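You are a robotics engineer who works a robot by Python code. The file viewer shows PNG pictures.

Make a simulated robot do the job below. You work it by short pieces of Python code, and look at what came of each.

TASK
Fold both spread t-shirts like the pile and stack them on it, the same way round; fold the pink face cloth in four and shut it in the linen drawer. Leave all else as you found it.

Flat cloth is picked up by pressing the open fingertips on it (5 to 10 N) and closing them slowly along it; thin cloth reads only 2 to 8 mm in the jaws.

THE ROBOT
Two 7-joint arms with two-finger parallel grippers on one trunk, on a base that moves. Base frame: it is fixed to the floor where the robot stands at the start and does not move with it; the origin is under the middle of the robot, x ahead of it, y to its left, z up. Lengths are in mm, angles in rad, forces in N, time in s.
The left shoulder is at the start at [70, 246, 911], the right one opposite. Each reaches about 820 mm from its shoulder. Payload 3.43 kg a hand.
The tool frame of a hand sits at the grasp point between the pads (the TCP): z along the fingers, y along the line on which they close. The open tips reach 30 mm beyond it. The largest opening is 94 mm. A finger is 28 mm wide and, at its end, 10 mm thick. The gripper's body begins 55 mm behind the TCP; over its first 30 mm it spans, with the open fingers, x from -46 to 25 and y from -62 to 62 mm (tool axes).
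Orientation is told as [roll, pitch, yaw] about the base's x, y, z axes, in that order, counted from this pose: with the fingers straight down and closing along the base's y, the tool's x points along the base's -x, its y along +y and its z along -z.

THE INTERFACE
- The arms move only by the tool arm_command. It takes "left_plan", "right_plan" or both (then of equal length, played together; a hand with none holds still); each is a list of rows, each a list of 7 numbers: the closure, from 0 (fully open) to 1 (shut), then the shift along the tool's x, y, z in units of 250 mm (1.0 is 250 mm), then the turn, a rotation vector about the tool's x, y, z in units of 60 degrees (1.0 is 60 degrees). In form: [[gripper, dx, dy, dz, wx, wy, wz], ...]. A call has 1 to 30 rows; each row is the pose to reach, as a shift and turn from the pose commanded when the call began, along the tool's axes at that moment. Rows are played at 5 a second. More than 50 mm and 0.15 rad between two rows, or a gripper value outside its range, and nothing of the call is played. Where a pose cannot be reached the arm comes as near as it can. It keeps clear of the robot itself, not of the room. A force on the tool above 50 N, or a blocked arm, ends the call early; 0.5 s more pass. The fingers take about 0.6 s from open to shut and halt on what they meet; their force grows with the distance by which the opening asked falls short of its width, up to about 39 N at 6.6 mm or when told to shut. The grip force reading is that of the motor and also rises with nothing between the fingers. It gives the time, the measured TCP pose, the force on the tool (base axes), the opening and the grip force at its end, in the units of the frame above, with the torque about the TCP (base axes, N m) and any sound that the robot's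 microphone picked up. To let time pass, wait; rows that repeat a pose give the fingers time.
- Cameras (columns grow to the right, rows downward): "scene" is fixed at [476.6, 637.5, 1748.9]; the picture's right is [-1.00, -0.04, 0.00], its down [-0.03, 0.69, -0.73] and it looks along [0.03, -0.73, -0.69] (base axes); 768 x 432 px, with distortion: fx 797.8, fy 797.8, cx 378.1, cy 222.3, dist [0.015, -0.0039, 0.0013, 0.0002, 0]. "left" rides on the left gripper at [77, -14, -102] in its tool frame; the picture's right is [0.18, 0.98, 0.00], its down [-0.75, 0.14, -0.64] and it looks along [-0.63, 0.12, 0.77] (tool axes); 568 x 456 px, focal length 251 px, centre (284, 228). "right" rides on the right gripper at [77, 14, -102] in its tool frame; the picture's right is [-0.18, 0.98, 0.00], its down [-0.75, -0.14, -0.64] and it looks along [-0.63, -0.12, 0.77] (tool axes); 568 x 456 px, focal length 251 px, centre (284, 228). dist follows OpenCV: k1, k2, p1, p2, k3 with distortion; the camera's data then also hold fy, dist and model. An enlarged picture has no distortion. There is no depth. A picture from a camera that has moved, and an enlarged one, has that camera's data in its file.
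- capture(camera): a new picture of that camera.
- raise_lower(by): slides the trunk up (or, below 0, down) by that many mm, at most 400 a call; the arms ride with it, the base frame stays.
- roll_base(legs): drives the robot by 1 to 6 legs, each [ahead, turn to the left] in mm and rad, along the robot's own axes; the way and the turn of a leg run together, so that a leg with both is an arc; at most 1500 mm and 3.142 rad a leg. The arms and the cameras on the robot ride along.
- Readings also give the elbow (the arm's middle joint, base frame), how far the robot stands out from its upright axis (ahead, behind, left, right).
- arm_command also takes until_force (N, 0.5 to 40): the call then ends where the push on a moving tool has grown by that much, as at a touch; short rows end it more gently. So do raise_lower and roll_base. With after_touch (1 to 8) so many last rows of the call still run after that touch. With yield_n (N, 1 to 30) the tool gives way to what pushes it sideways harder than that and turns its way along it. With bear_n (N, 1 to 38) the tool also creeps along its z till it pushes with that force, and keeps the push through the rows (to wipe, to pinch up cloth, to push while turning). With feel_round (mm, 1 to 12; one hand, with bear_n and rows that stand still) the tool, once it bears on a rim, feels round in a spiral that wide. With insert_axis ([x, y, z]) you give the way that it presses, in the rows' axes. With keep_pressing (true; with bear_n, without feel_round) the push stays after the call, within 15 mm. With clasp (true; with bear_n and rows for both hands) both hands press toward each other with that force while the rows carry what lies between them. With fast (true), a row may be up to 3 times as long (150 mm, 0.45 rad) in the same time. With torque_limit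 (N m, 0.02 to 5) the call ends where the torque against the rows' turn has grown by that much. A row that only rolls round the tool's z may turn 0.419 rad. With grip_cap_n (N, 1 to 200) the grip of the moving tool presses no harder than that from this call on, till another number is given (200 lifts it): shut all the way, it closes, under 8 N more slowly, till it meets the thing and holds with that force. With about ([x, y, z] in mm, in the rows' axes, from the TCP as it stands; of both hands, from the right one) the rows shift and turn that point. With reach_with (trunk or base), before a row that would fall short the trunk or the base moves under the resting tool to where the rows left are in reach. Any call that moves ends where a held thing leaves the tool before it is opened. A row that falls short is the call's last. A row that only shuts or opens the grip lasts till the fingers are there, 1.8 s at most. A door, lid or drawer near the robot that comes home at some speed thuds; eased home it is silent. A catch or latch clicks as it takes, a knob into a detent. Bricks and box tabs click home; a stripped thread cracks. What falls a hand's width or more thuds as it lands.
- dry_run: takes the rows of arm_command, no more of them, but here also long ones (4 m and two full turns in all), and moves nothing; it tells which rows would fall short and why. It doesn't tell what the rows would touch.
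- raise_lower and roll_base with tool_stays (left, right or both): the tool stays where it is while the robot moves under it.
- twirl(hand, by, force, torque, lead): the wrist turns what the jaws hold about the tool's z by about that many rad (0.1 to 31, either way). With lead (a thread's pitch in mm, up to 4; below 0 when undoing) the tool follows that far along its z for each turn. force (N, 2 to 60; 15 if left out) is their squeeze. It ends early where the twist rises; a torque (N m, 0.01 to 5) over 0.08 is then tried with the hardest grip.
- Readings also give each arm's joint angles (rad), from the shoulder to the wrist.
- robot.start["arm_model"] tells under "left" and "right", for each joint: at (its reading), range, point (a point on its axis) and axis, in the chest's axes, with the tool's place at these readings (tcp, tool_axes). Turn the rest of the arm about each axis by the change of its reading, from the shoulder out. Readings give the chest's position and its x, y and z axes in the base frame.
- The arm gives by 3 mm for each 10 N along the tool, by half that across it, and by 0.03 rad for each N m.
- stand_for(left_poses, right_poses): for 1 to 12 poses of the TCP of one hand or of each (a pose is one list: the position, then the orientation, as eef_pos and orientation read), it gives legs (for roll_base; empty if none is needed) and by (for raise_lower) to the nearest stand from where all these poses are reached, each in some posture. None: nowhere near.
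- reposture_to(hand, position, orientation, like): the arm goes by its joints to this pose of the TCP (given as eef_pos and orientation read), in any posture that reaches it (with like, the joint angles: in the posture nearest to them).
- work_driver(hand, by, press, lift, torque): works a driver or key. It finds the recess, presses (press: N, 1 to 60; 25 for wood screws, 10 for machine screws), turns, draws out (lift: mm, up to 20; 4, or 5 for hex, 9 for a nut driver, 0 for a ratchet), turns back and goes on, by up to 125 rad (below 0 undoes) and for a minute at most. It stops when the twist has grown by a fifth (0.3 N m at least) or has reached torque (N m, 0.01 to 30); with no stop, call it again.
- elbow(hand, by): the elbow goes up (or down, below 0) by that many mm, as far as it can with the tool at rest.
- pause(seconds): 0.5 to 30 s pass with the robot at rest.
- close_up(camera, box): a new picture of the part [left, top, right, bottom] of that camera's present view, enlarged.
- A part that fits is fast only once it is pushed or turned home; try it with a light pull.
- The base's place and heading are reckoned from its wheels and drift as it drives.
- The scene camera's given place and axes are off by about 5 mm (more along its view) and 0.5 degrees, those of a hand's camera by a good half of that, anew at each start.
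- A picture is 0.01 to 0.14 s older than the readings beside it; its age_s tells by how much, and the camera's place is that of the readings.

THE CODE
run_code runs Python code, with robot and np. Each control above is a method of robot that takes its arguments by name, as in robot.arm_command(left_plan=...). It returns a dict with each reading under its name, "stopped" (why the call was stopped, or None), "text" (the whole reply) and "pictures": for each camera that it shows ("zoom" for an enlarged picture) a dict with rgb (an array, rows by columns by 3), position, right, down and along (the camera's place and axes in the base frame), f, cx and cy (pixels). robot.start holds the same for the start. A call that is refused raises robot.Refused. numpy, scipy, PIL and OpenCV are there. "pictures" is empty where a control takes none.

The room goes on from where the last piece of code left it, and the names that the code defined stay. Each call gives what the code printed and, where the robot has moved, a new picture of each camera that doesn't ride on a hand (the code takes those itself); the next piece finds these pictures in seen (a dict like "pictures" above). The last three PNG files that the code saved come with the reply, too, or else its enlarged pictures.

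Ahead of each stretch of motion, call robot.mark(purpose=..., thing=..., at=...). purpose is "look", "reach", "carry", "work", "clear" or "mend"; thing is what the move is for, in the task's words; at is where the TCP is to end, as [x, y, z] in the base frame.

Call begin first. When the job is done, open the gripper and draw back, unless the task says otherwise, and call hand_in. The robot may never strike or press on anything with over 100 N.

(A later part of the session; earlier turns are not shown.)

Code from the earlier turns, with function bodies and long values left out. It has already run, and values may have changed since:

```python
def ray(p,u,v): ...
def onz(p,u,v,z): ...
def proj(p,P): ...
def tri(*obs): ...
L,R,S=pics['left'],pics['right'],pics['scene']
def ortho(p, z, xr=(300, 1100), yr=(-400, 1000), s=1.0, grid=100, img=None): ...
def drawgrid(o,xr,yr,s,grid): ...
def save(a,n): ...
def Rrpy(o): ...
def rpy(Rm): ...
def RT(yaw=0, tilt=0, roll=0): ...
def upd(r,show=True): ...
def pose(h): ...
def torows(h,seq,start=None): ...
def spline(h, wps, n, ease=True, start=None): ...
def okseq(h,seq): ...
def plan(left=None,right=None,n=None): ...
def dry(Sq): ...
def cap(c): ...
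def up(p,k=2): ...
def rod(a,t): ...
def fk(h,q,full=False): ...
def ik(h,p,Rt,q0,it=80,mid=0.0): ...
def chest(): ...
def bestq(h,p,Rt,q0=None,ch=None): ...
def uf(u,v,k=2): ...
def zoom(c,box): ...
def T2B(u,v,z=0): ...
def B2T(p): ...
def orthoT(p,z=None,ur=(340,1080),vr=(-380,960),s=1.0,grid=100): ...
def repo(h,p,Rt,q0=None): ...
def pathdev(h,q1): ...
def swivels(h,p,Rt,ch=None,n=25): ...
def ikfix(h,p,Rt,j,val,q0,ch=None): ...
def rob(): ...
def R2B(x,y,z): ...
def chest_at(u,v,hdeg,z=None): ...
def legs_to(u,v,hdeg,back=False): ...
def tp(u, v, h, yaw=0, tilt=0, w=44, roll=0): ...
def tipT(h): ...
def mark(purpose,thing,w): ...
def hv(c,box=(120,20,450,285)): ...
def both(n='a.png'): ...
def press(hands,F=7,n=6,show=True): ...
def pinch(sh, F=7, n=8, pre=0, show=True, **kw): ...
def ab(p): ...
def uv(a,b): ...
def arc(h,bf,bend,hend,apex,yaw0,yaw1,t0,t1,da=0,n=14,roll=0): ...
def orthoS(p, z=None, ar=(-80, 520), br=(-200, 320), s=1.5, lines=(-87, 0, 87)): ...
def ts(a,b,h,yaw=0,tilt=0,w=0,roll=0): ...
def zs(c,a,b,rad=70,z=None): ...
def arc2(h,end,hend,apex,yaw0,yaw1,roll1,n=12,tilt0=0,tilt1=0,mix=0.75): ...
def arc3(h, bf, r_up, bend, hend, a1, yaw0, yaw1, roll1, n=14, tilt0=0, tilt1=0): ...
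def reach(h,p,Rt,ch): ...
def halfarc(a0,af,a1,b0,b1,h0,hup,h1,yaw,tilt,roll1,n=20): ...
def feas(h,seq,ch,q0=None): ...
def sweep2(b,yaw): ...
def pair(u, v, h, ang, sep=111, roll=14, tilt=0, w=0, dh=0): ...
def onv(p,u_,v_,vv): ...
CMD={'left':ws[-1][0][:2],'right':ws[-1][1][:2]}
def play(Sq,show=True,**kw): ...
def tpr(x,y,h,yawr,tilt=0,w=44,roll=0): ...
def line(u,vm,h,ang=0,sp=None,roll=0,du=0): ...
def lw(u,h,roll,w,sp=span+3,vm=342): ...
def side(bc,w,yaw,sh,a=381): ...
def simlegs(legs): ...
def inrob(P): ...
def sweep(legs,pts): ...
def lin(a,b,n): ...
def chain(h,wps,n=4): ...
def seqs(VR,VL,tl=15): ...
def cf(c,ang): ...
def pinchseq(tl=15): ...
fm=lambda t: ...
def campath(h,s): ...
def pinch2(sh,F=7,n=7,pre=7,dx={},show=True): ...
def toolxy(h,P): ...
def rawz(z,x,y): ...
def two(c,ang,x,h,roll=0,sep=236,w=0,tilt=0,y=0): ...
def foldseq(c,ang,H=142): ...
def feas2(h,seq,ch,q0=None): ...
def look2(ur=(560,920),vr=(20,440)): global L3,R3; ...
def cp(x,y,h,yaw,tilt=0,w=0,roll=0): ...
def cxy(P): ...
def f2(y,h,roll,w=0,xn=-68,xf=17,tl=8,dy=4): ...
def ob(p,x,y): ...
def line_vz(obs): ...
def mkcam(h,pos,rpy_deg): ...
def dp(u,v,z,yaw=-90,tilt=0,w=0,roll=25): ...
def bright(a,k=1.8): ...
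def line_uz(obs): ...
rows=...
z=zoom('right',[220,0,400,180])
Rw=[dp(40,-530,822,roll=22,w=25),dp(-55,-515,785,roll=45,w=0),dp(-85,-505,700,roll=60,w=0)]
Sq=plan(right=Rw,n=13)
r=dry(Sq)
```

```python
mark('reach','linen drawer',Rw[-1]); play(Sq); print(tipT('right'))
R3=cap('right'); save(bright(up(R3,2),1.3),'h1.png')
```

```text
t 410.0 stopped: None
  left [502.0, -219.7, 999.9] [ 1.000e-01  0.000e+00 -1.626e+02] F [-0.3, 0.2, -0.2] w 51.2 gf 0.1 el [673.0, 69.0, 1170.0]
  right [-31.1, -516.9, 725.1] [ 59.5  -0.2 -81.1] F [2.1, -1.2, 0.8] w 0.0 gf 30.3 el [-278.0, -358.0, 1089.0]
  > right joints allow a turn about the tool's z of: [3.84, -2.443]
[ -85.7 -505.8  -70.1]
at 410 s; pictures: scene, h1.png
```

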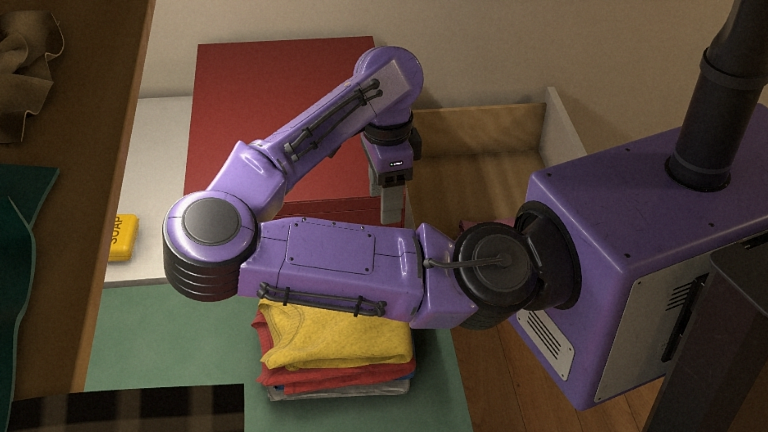

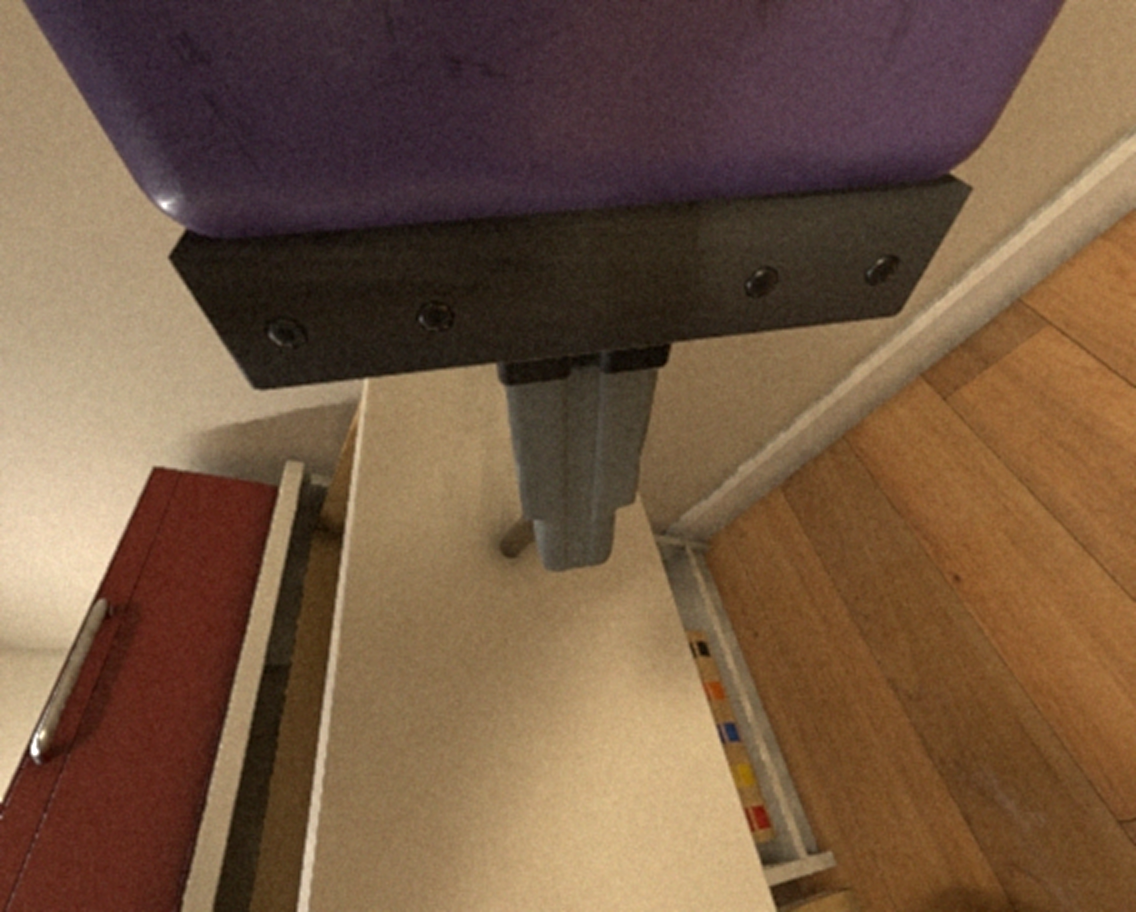

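```python
def onu(p,x,y,u):
    o,d=ray(p,x,y); o=B2T(o); d=B2T(d); return (o+d*(u-o[0])/d[0]).round()
for u in (5,15,25): print(u,'post',onu(R3,*uf(510,548),u),'top',onu(R3,*uf(335,680),u),'bottom',onu(R3,*uf(700,680),u))
print('cab top edge',[onu(R3,*uf(250,690),u) for u in (385,395)],[onu(R3,*uf(264,690),u) for u in (385,395)])
Rw=[dp(-20,-512,678,roll=63,w=0)]
Sq=plan(right=Rw,n=4); Sq2={'right':Sq['right']+[dp(u,-512,678,roll=63,w=0) for u in range(10,421,41)]}
r=dry(Sq2); print(r['text'][:400])
```

```text
5 post [   5. -559.  678.] top [   5. -495.  754.] bottom [   5. -493.  577.]
15 post [  15. -565.  673.] top [  15. -499.  753.] bottom [  15. -496.  566.]
25 post [  25. -572.  667.] top [  25. -502.  751.] bottom [  25. -499.  556.]
cab top edge [array([ 385., -618.,  764.]), array([ 395., -621.,  763.])] [array([ 385., -618.,  752.]), array([ 395., -621.,  751.])]
dry 15 : every row is in reach
every row is in reach
at 410 s; pictures: scene
```

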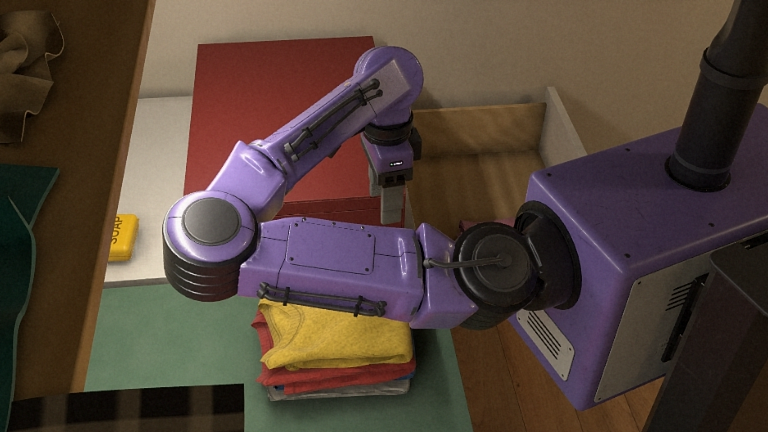

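```python
us=[-66,-44,-24,-9,0,7,14,21,30,42,57,75,95,115,135,155,175,195,215,235,254,272,289,304,317,328,337,344,349,352]
zs_=[695,688,682,679]+[678]*26; rl=[61,62,63]+[63]*27
Sq={'right':[dp(u,-505,z,roll=q,w=0) for u,z,q in zip(us,zs_,rl)]}
r=dry(Sq)
if 'every row' in r['text']:
    mark('work','linen drawer',Sq['right'][-1]); play(Sq); print(tipT('right'))
    R3=cap('right'); save(bright(up(R3,2),1.3),'h1.png')
```

```text
dry 30 : every row is in reach
t 416.3 stopped: None
  left [501.9, -220.0, 999.9] [ 1.000e-01  0.000e+00 -1.626e+02] F [-0.4, -0.1, -1.1] w 51.2 gf 0.1 el [673.0, 69.0, 1170.0]
  right [398.7, -446.7, 701.6] [ 63.2   0.  -80.9] F [-2.0, -1.4, -0.3] w 0.0 gf 30.9 el [-32.0, -444.0, 994.0]
  > right joints allow a turn about the tool's z of: [4.189, -3.491]
[ 350.7 -503.5  -91.9]
at 416 s; pictures: scene, h1.png
```

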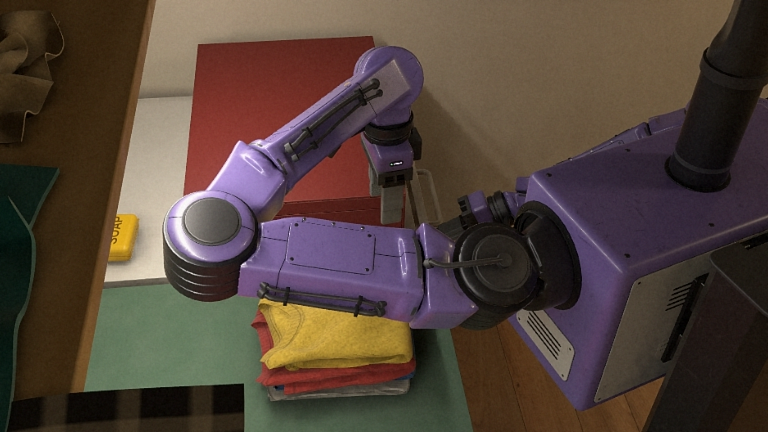

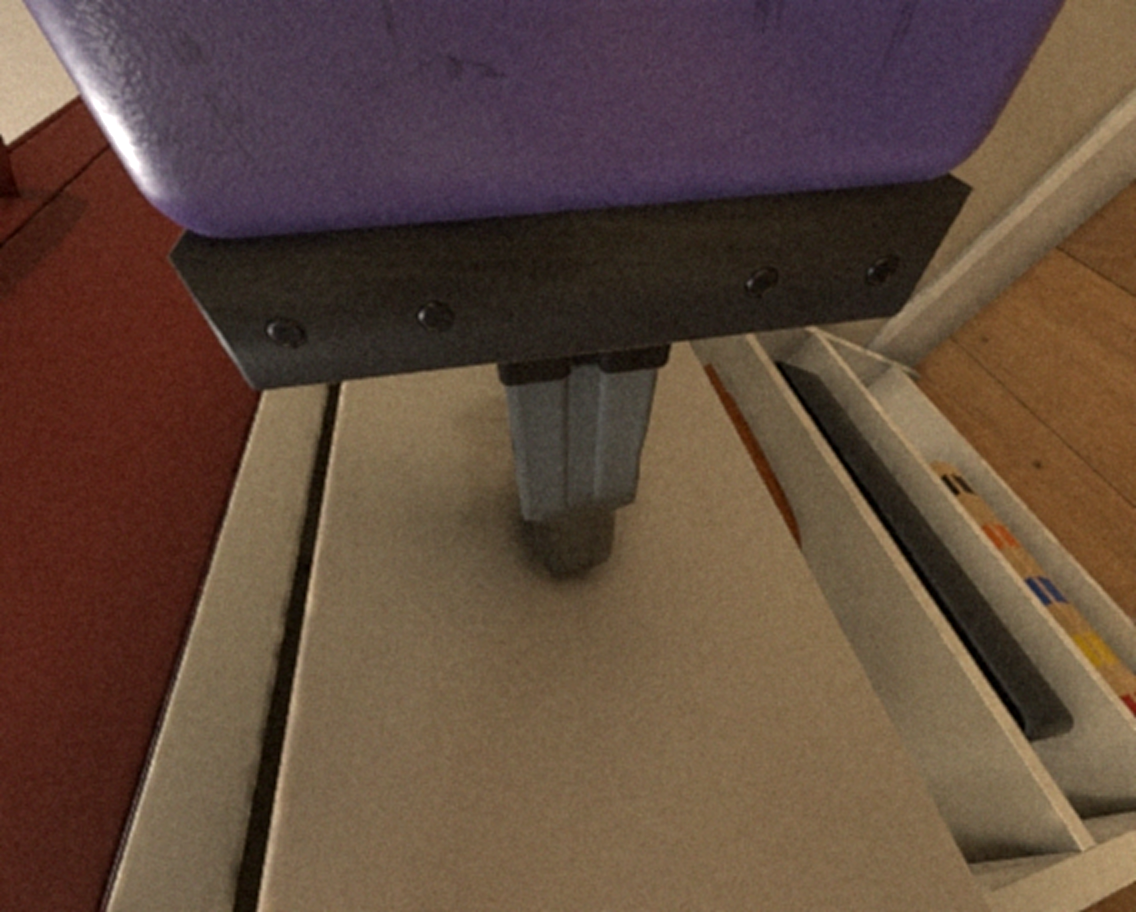

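```python
Sq={'right':[dp(u,-504,678,roll=63,w=0) for u in range(356,432,5)]}
mark('work','linen drawer',dp(400,-504,678,roll=63,w=0)); r=play(Sq,until_force=9); print(tipT('right'))
R3=cap('right'); save(bright(up(R3,2),1.3),'h1.png')
z=zoom('scene',[370,60,500,240]); save(z['rgb'],'h2.png')
```

```text
t 418.5 stopped: stopped in row 8 (right hand): the force on the tool changed by as much as was asked; the commanded pose now lies on the row's line, as far along as the tool got
  left [502.3, -219.6, 999.9] [ 1.000e-01  0.000e+00 -1.626e+02] F [-0.3, -0.2, -1.1] w 51.2 gf 0.1 el [673.0, 69.0, 1170.0]
  right [429.8, -441.9, 701.5] [ 62.9   0.  -81. ] F [0.0, -1.4, 0.1] w 0.0 gf 29.9 el [-3.0, -439.0, 991.0]
  > right joints allow a turn about the tool's z of: [4.189, -3.491]
  > heard: thud
  > stopped in row 8 (right hand): the force on the tool changed by as much as was asked; the commanded pose now lies on the row's line, as far along as the tool got
[ 382.1 -503.7  -92.2]
at 419 s; pictures: scene, h1.png, h2.png
```

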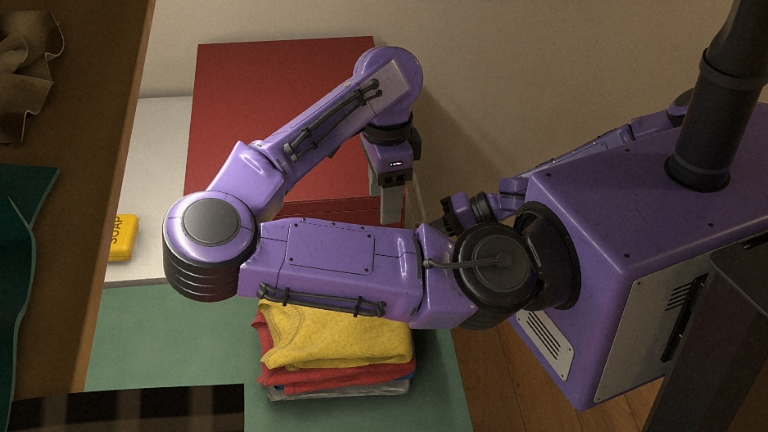

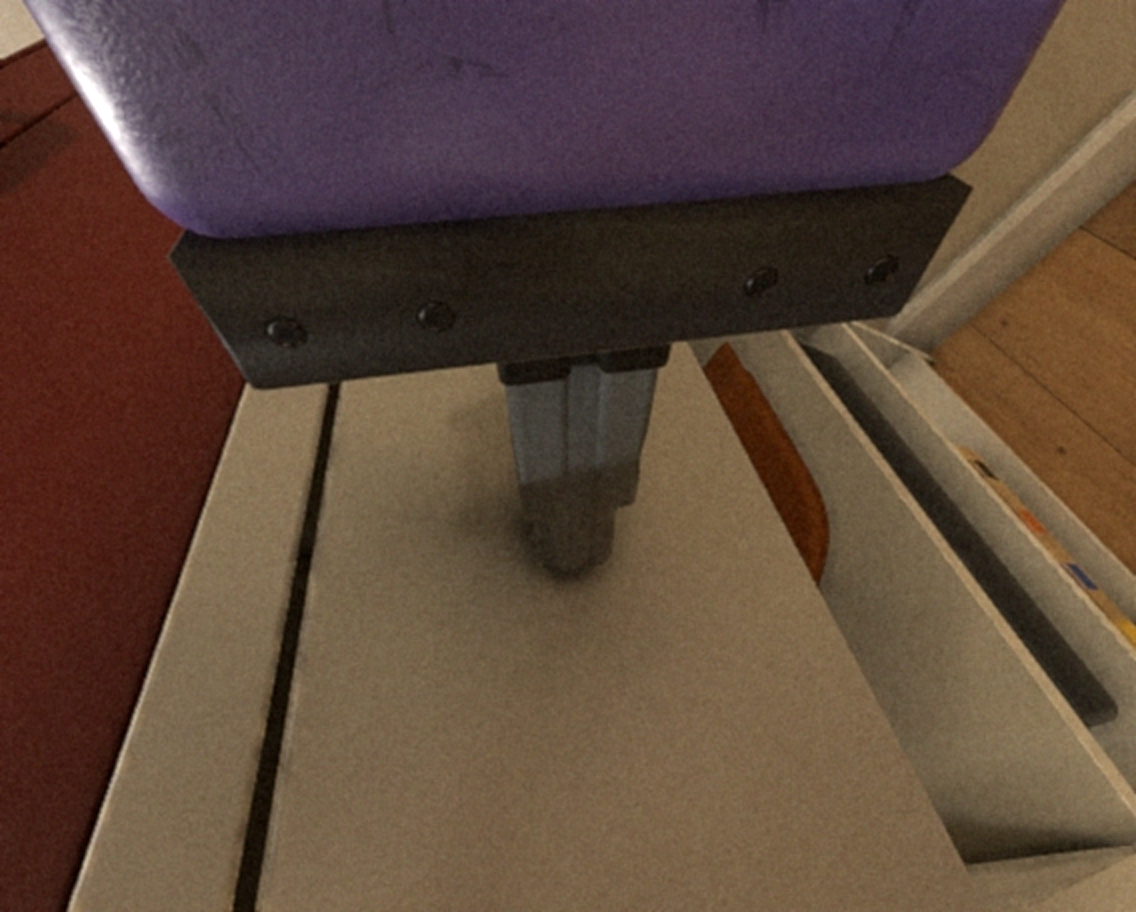

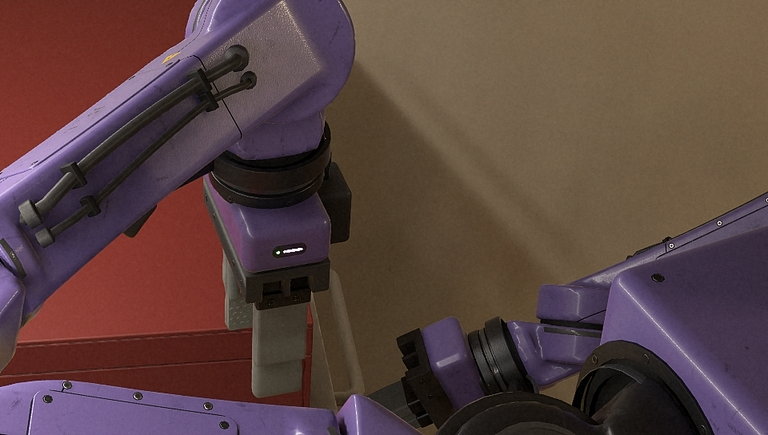

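```python
Rw=[dp(335,-503,690,roll=62,w=20),dp(235,-470,800,roll=42,w=94)]
Sq=plan(right=Rw,n=9)
r=dry(Sq)
if 'every row' in r['text']:
    mark('clear','linen drawer',Rw[-1]); play(Sq); print(tipT('right'))
    R3=cap('right'); L3=cap('left'); save(np.hstack([up(L3,1.3),bright(up(R3,1.3),1.3)]),'h1.png')
    z=zoom('right',[330,0,568,260]); save(bright(z['rgb'][::-1,::-1],1.3),'h2.png')
```

```text
dry 9 : every row is in reach
t 421.0 stopped: None
  left [502.3, -220.2, 999.7] [ 1.000e-01  0.000e+00 -1.626e+02] F [0.2, -0.2, -0.3] w 51.2 gf 0.1 el [673.0, 69.0, 1170.0]
  right [286.2, -431.5, 859.2] [ 42.1   0.2 -81.1] F [1.5, -0.7, -0.2] w 94.0 gf 0.0 el [-64.0, -439.0, 1250.0]
  > right joints allow a turn about the tool's z of: [4.014, -4.538]
[ 235.3 -470.9   56.9]
at 421 s; pictures: scene, h1.png, h2.png
```

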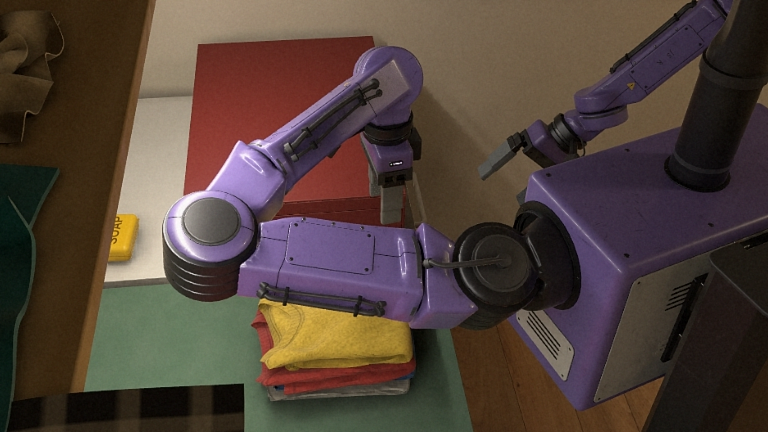

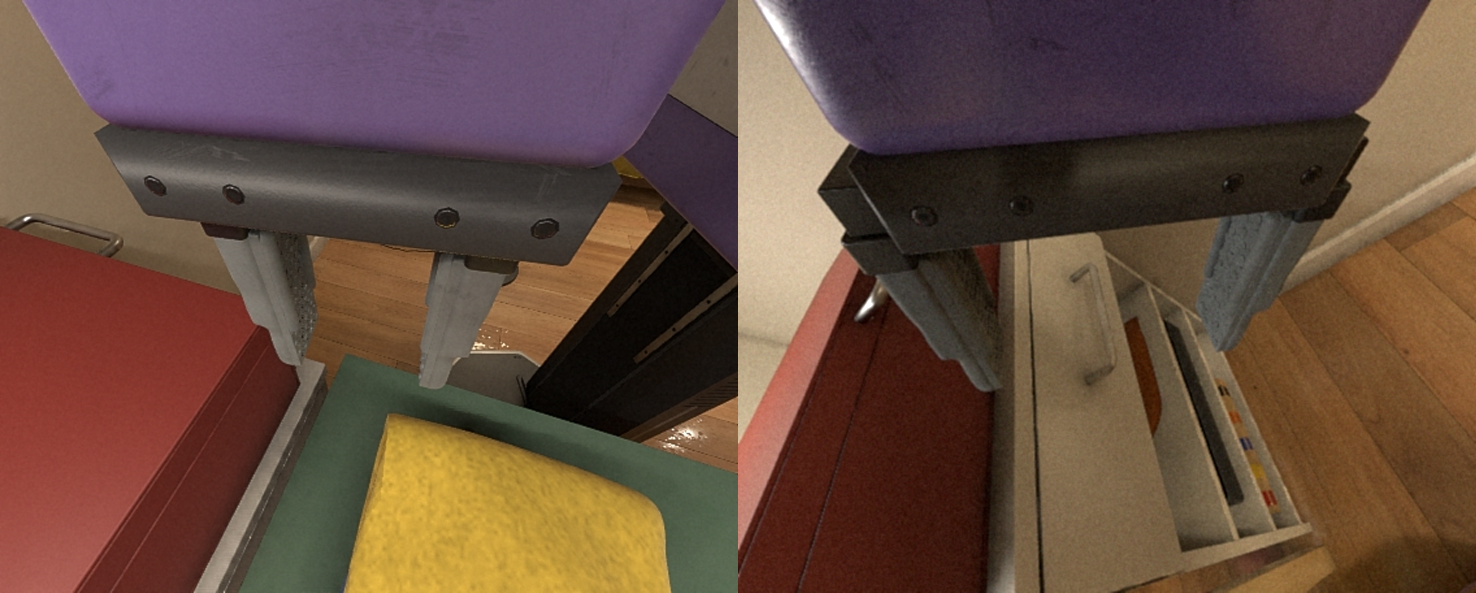

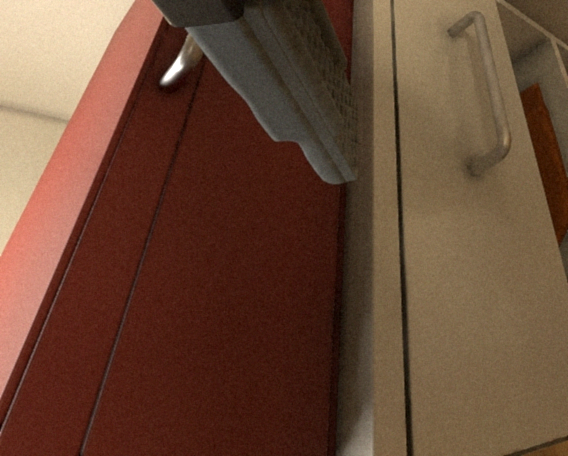

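```python
robot.mark(purpose='clear',thing='linen drawer',at=[float(x) for x in T2B(150,-240,859)])
r=robot.roll_base(legs=[[-230,0]]); upd(r); CMD.clear(); print(tipT('left'),tipT('right'))
z=zoom('scene',[220,230,470,420]); save(z['rgb'],'h1.png')
R3=cap('right'); L3=cap('left'); save(np.hstack([up(L3,1.3),bright(up(R3,1.3),1.3)]),'h2.png')
save(np.hstack([S['rgb'],cap('scene')['rgb']]),'h3.png')
```

```text
t 423.1 stopped: None
  left [395.2, -16.8, 1000.3] [ 1.000e-01  0.000e+00 -1.625e+02] F [0.1, 0.1, -0.3] w 51.2 gf 0.0 el [566.0, 272.0, 1170.0]
  right [179.6, -228.6, 859.9] [ 42.1   0.1 -80.9] F [0.4, -1.0, 0.5] w 94.0 gf 0.1 el [-169.0, -238.0, 1251.0]
[387.7 -78.5 190.3] [ 161.7 -253.8   57.6]
at 423 s; pictures: scene, h1.png, h2.png, h3.png
```

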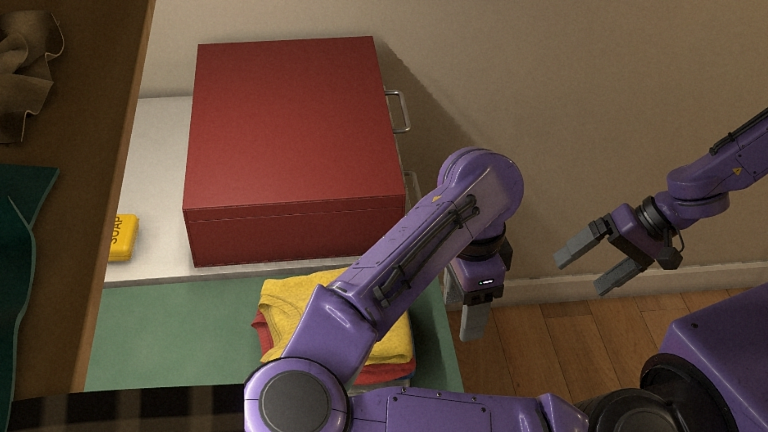

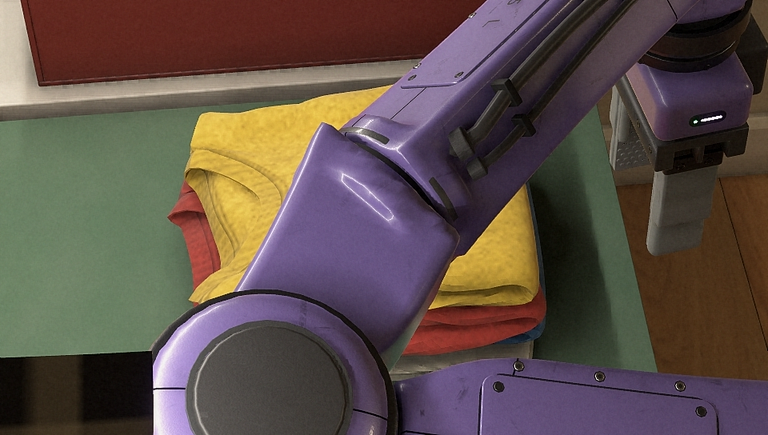

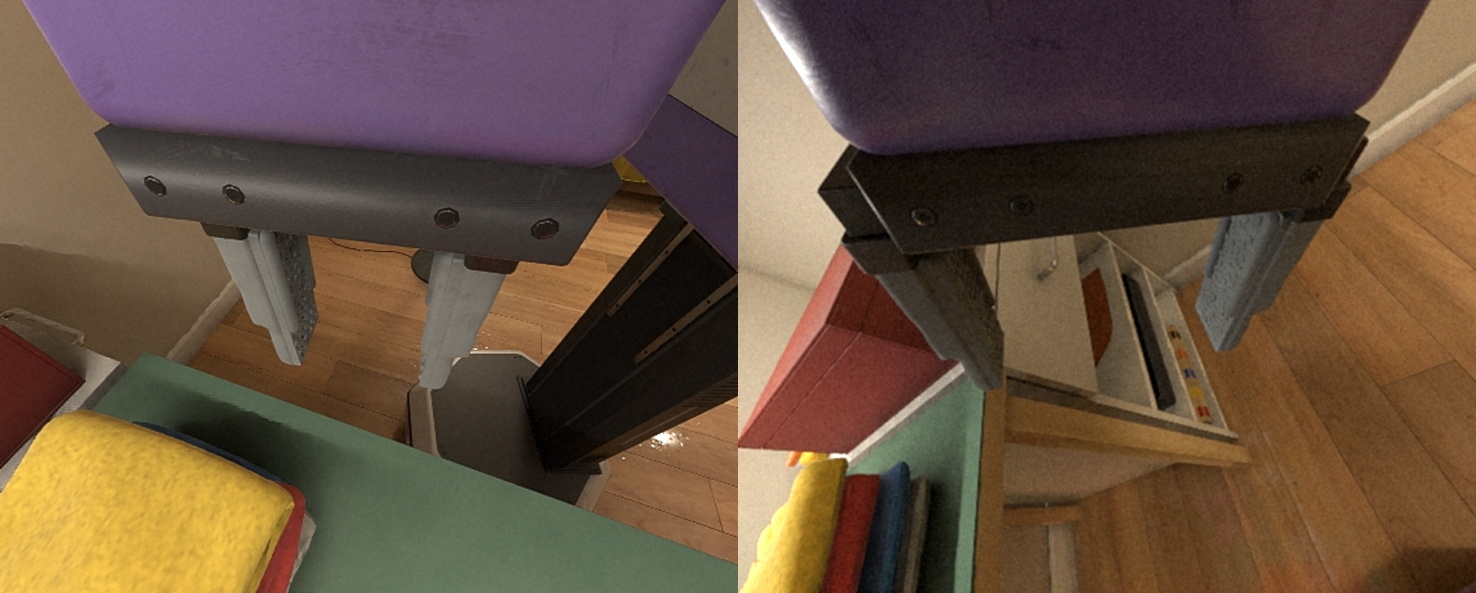

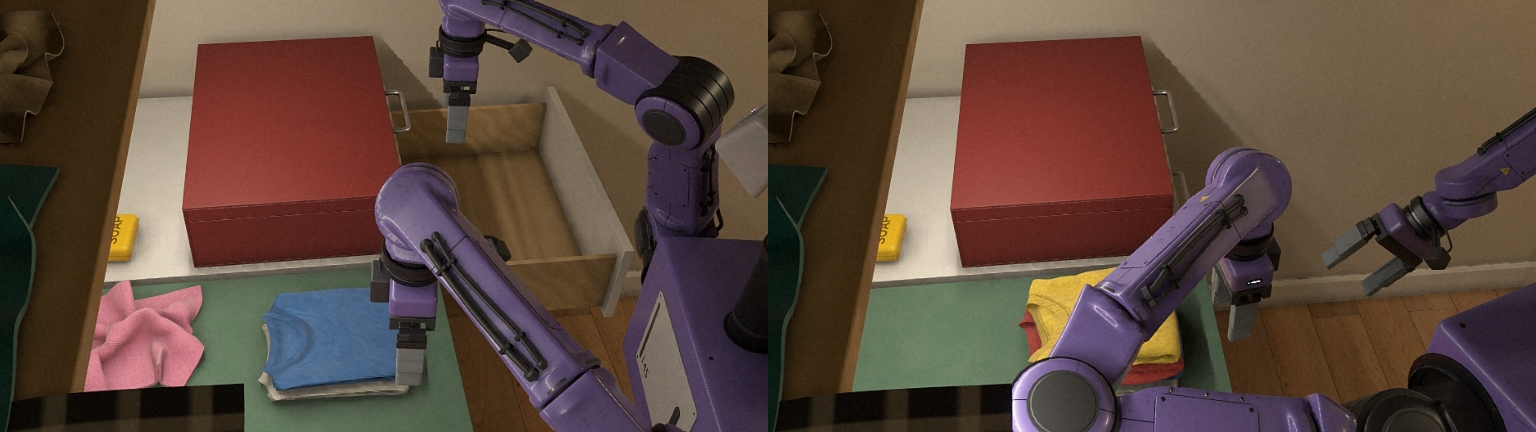

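Request:
hand_in()

```text
Handed in.
```

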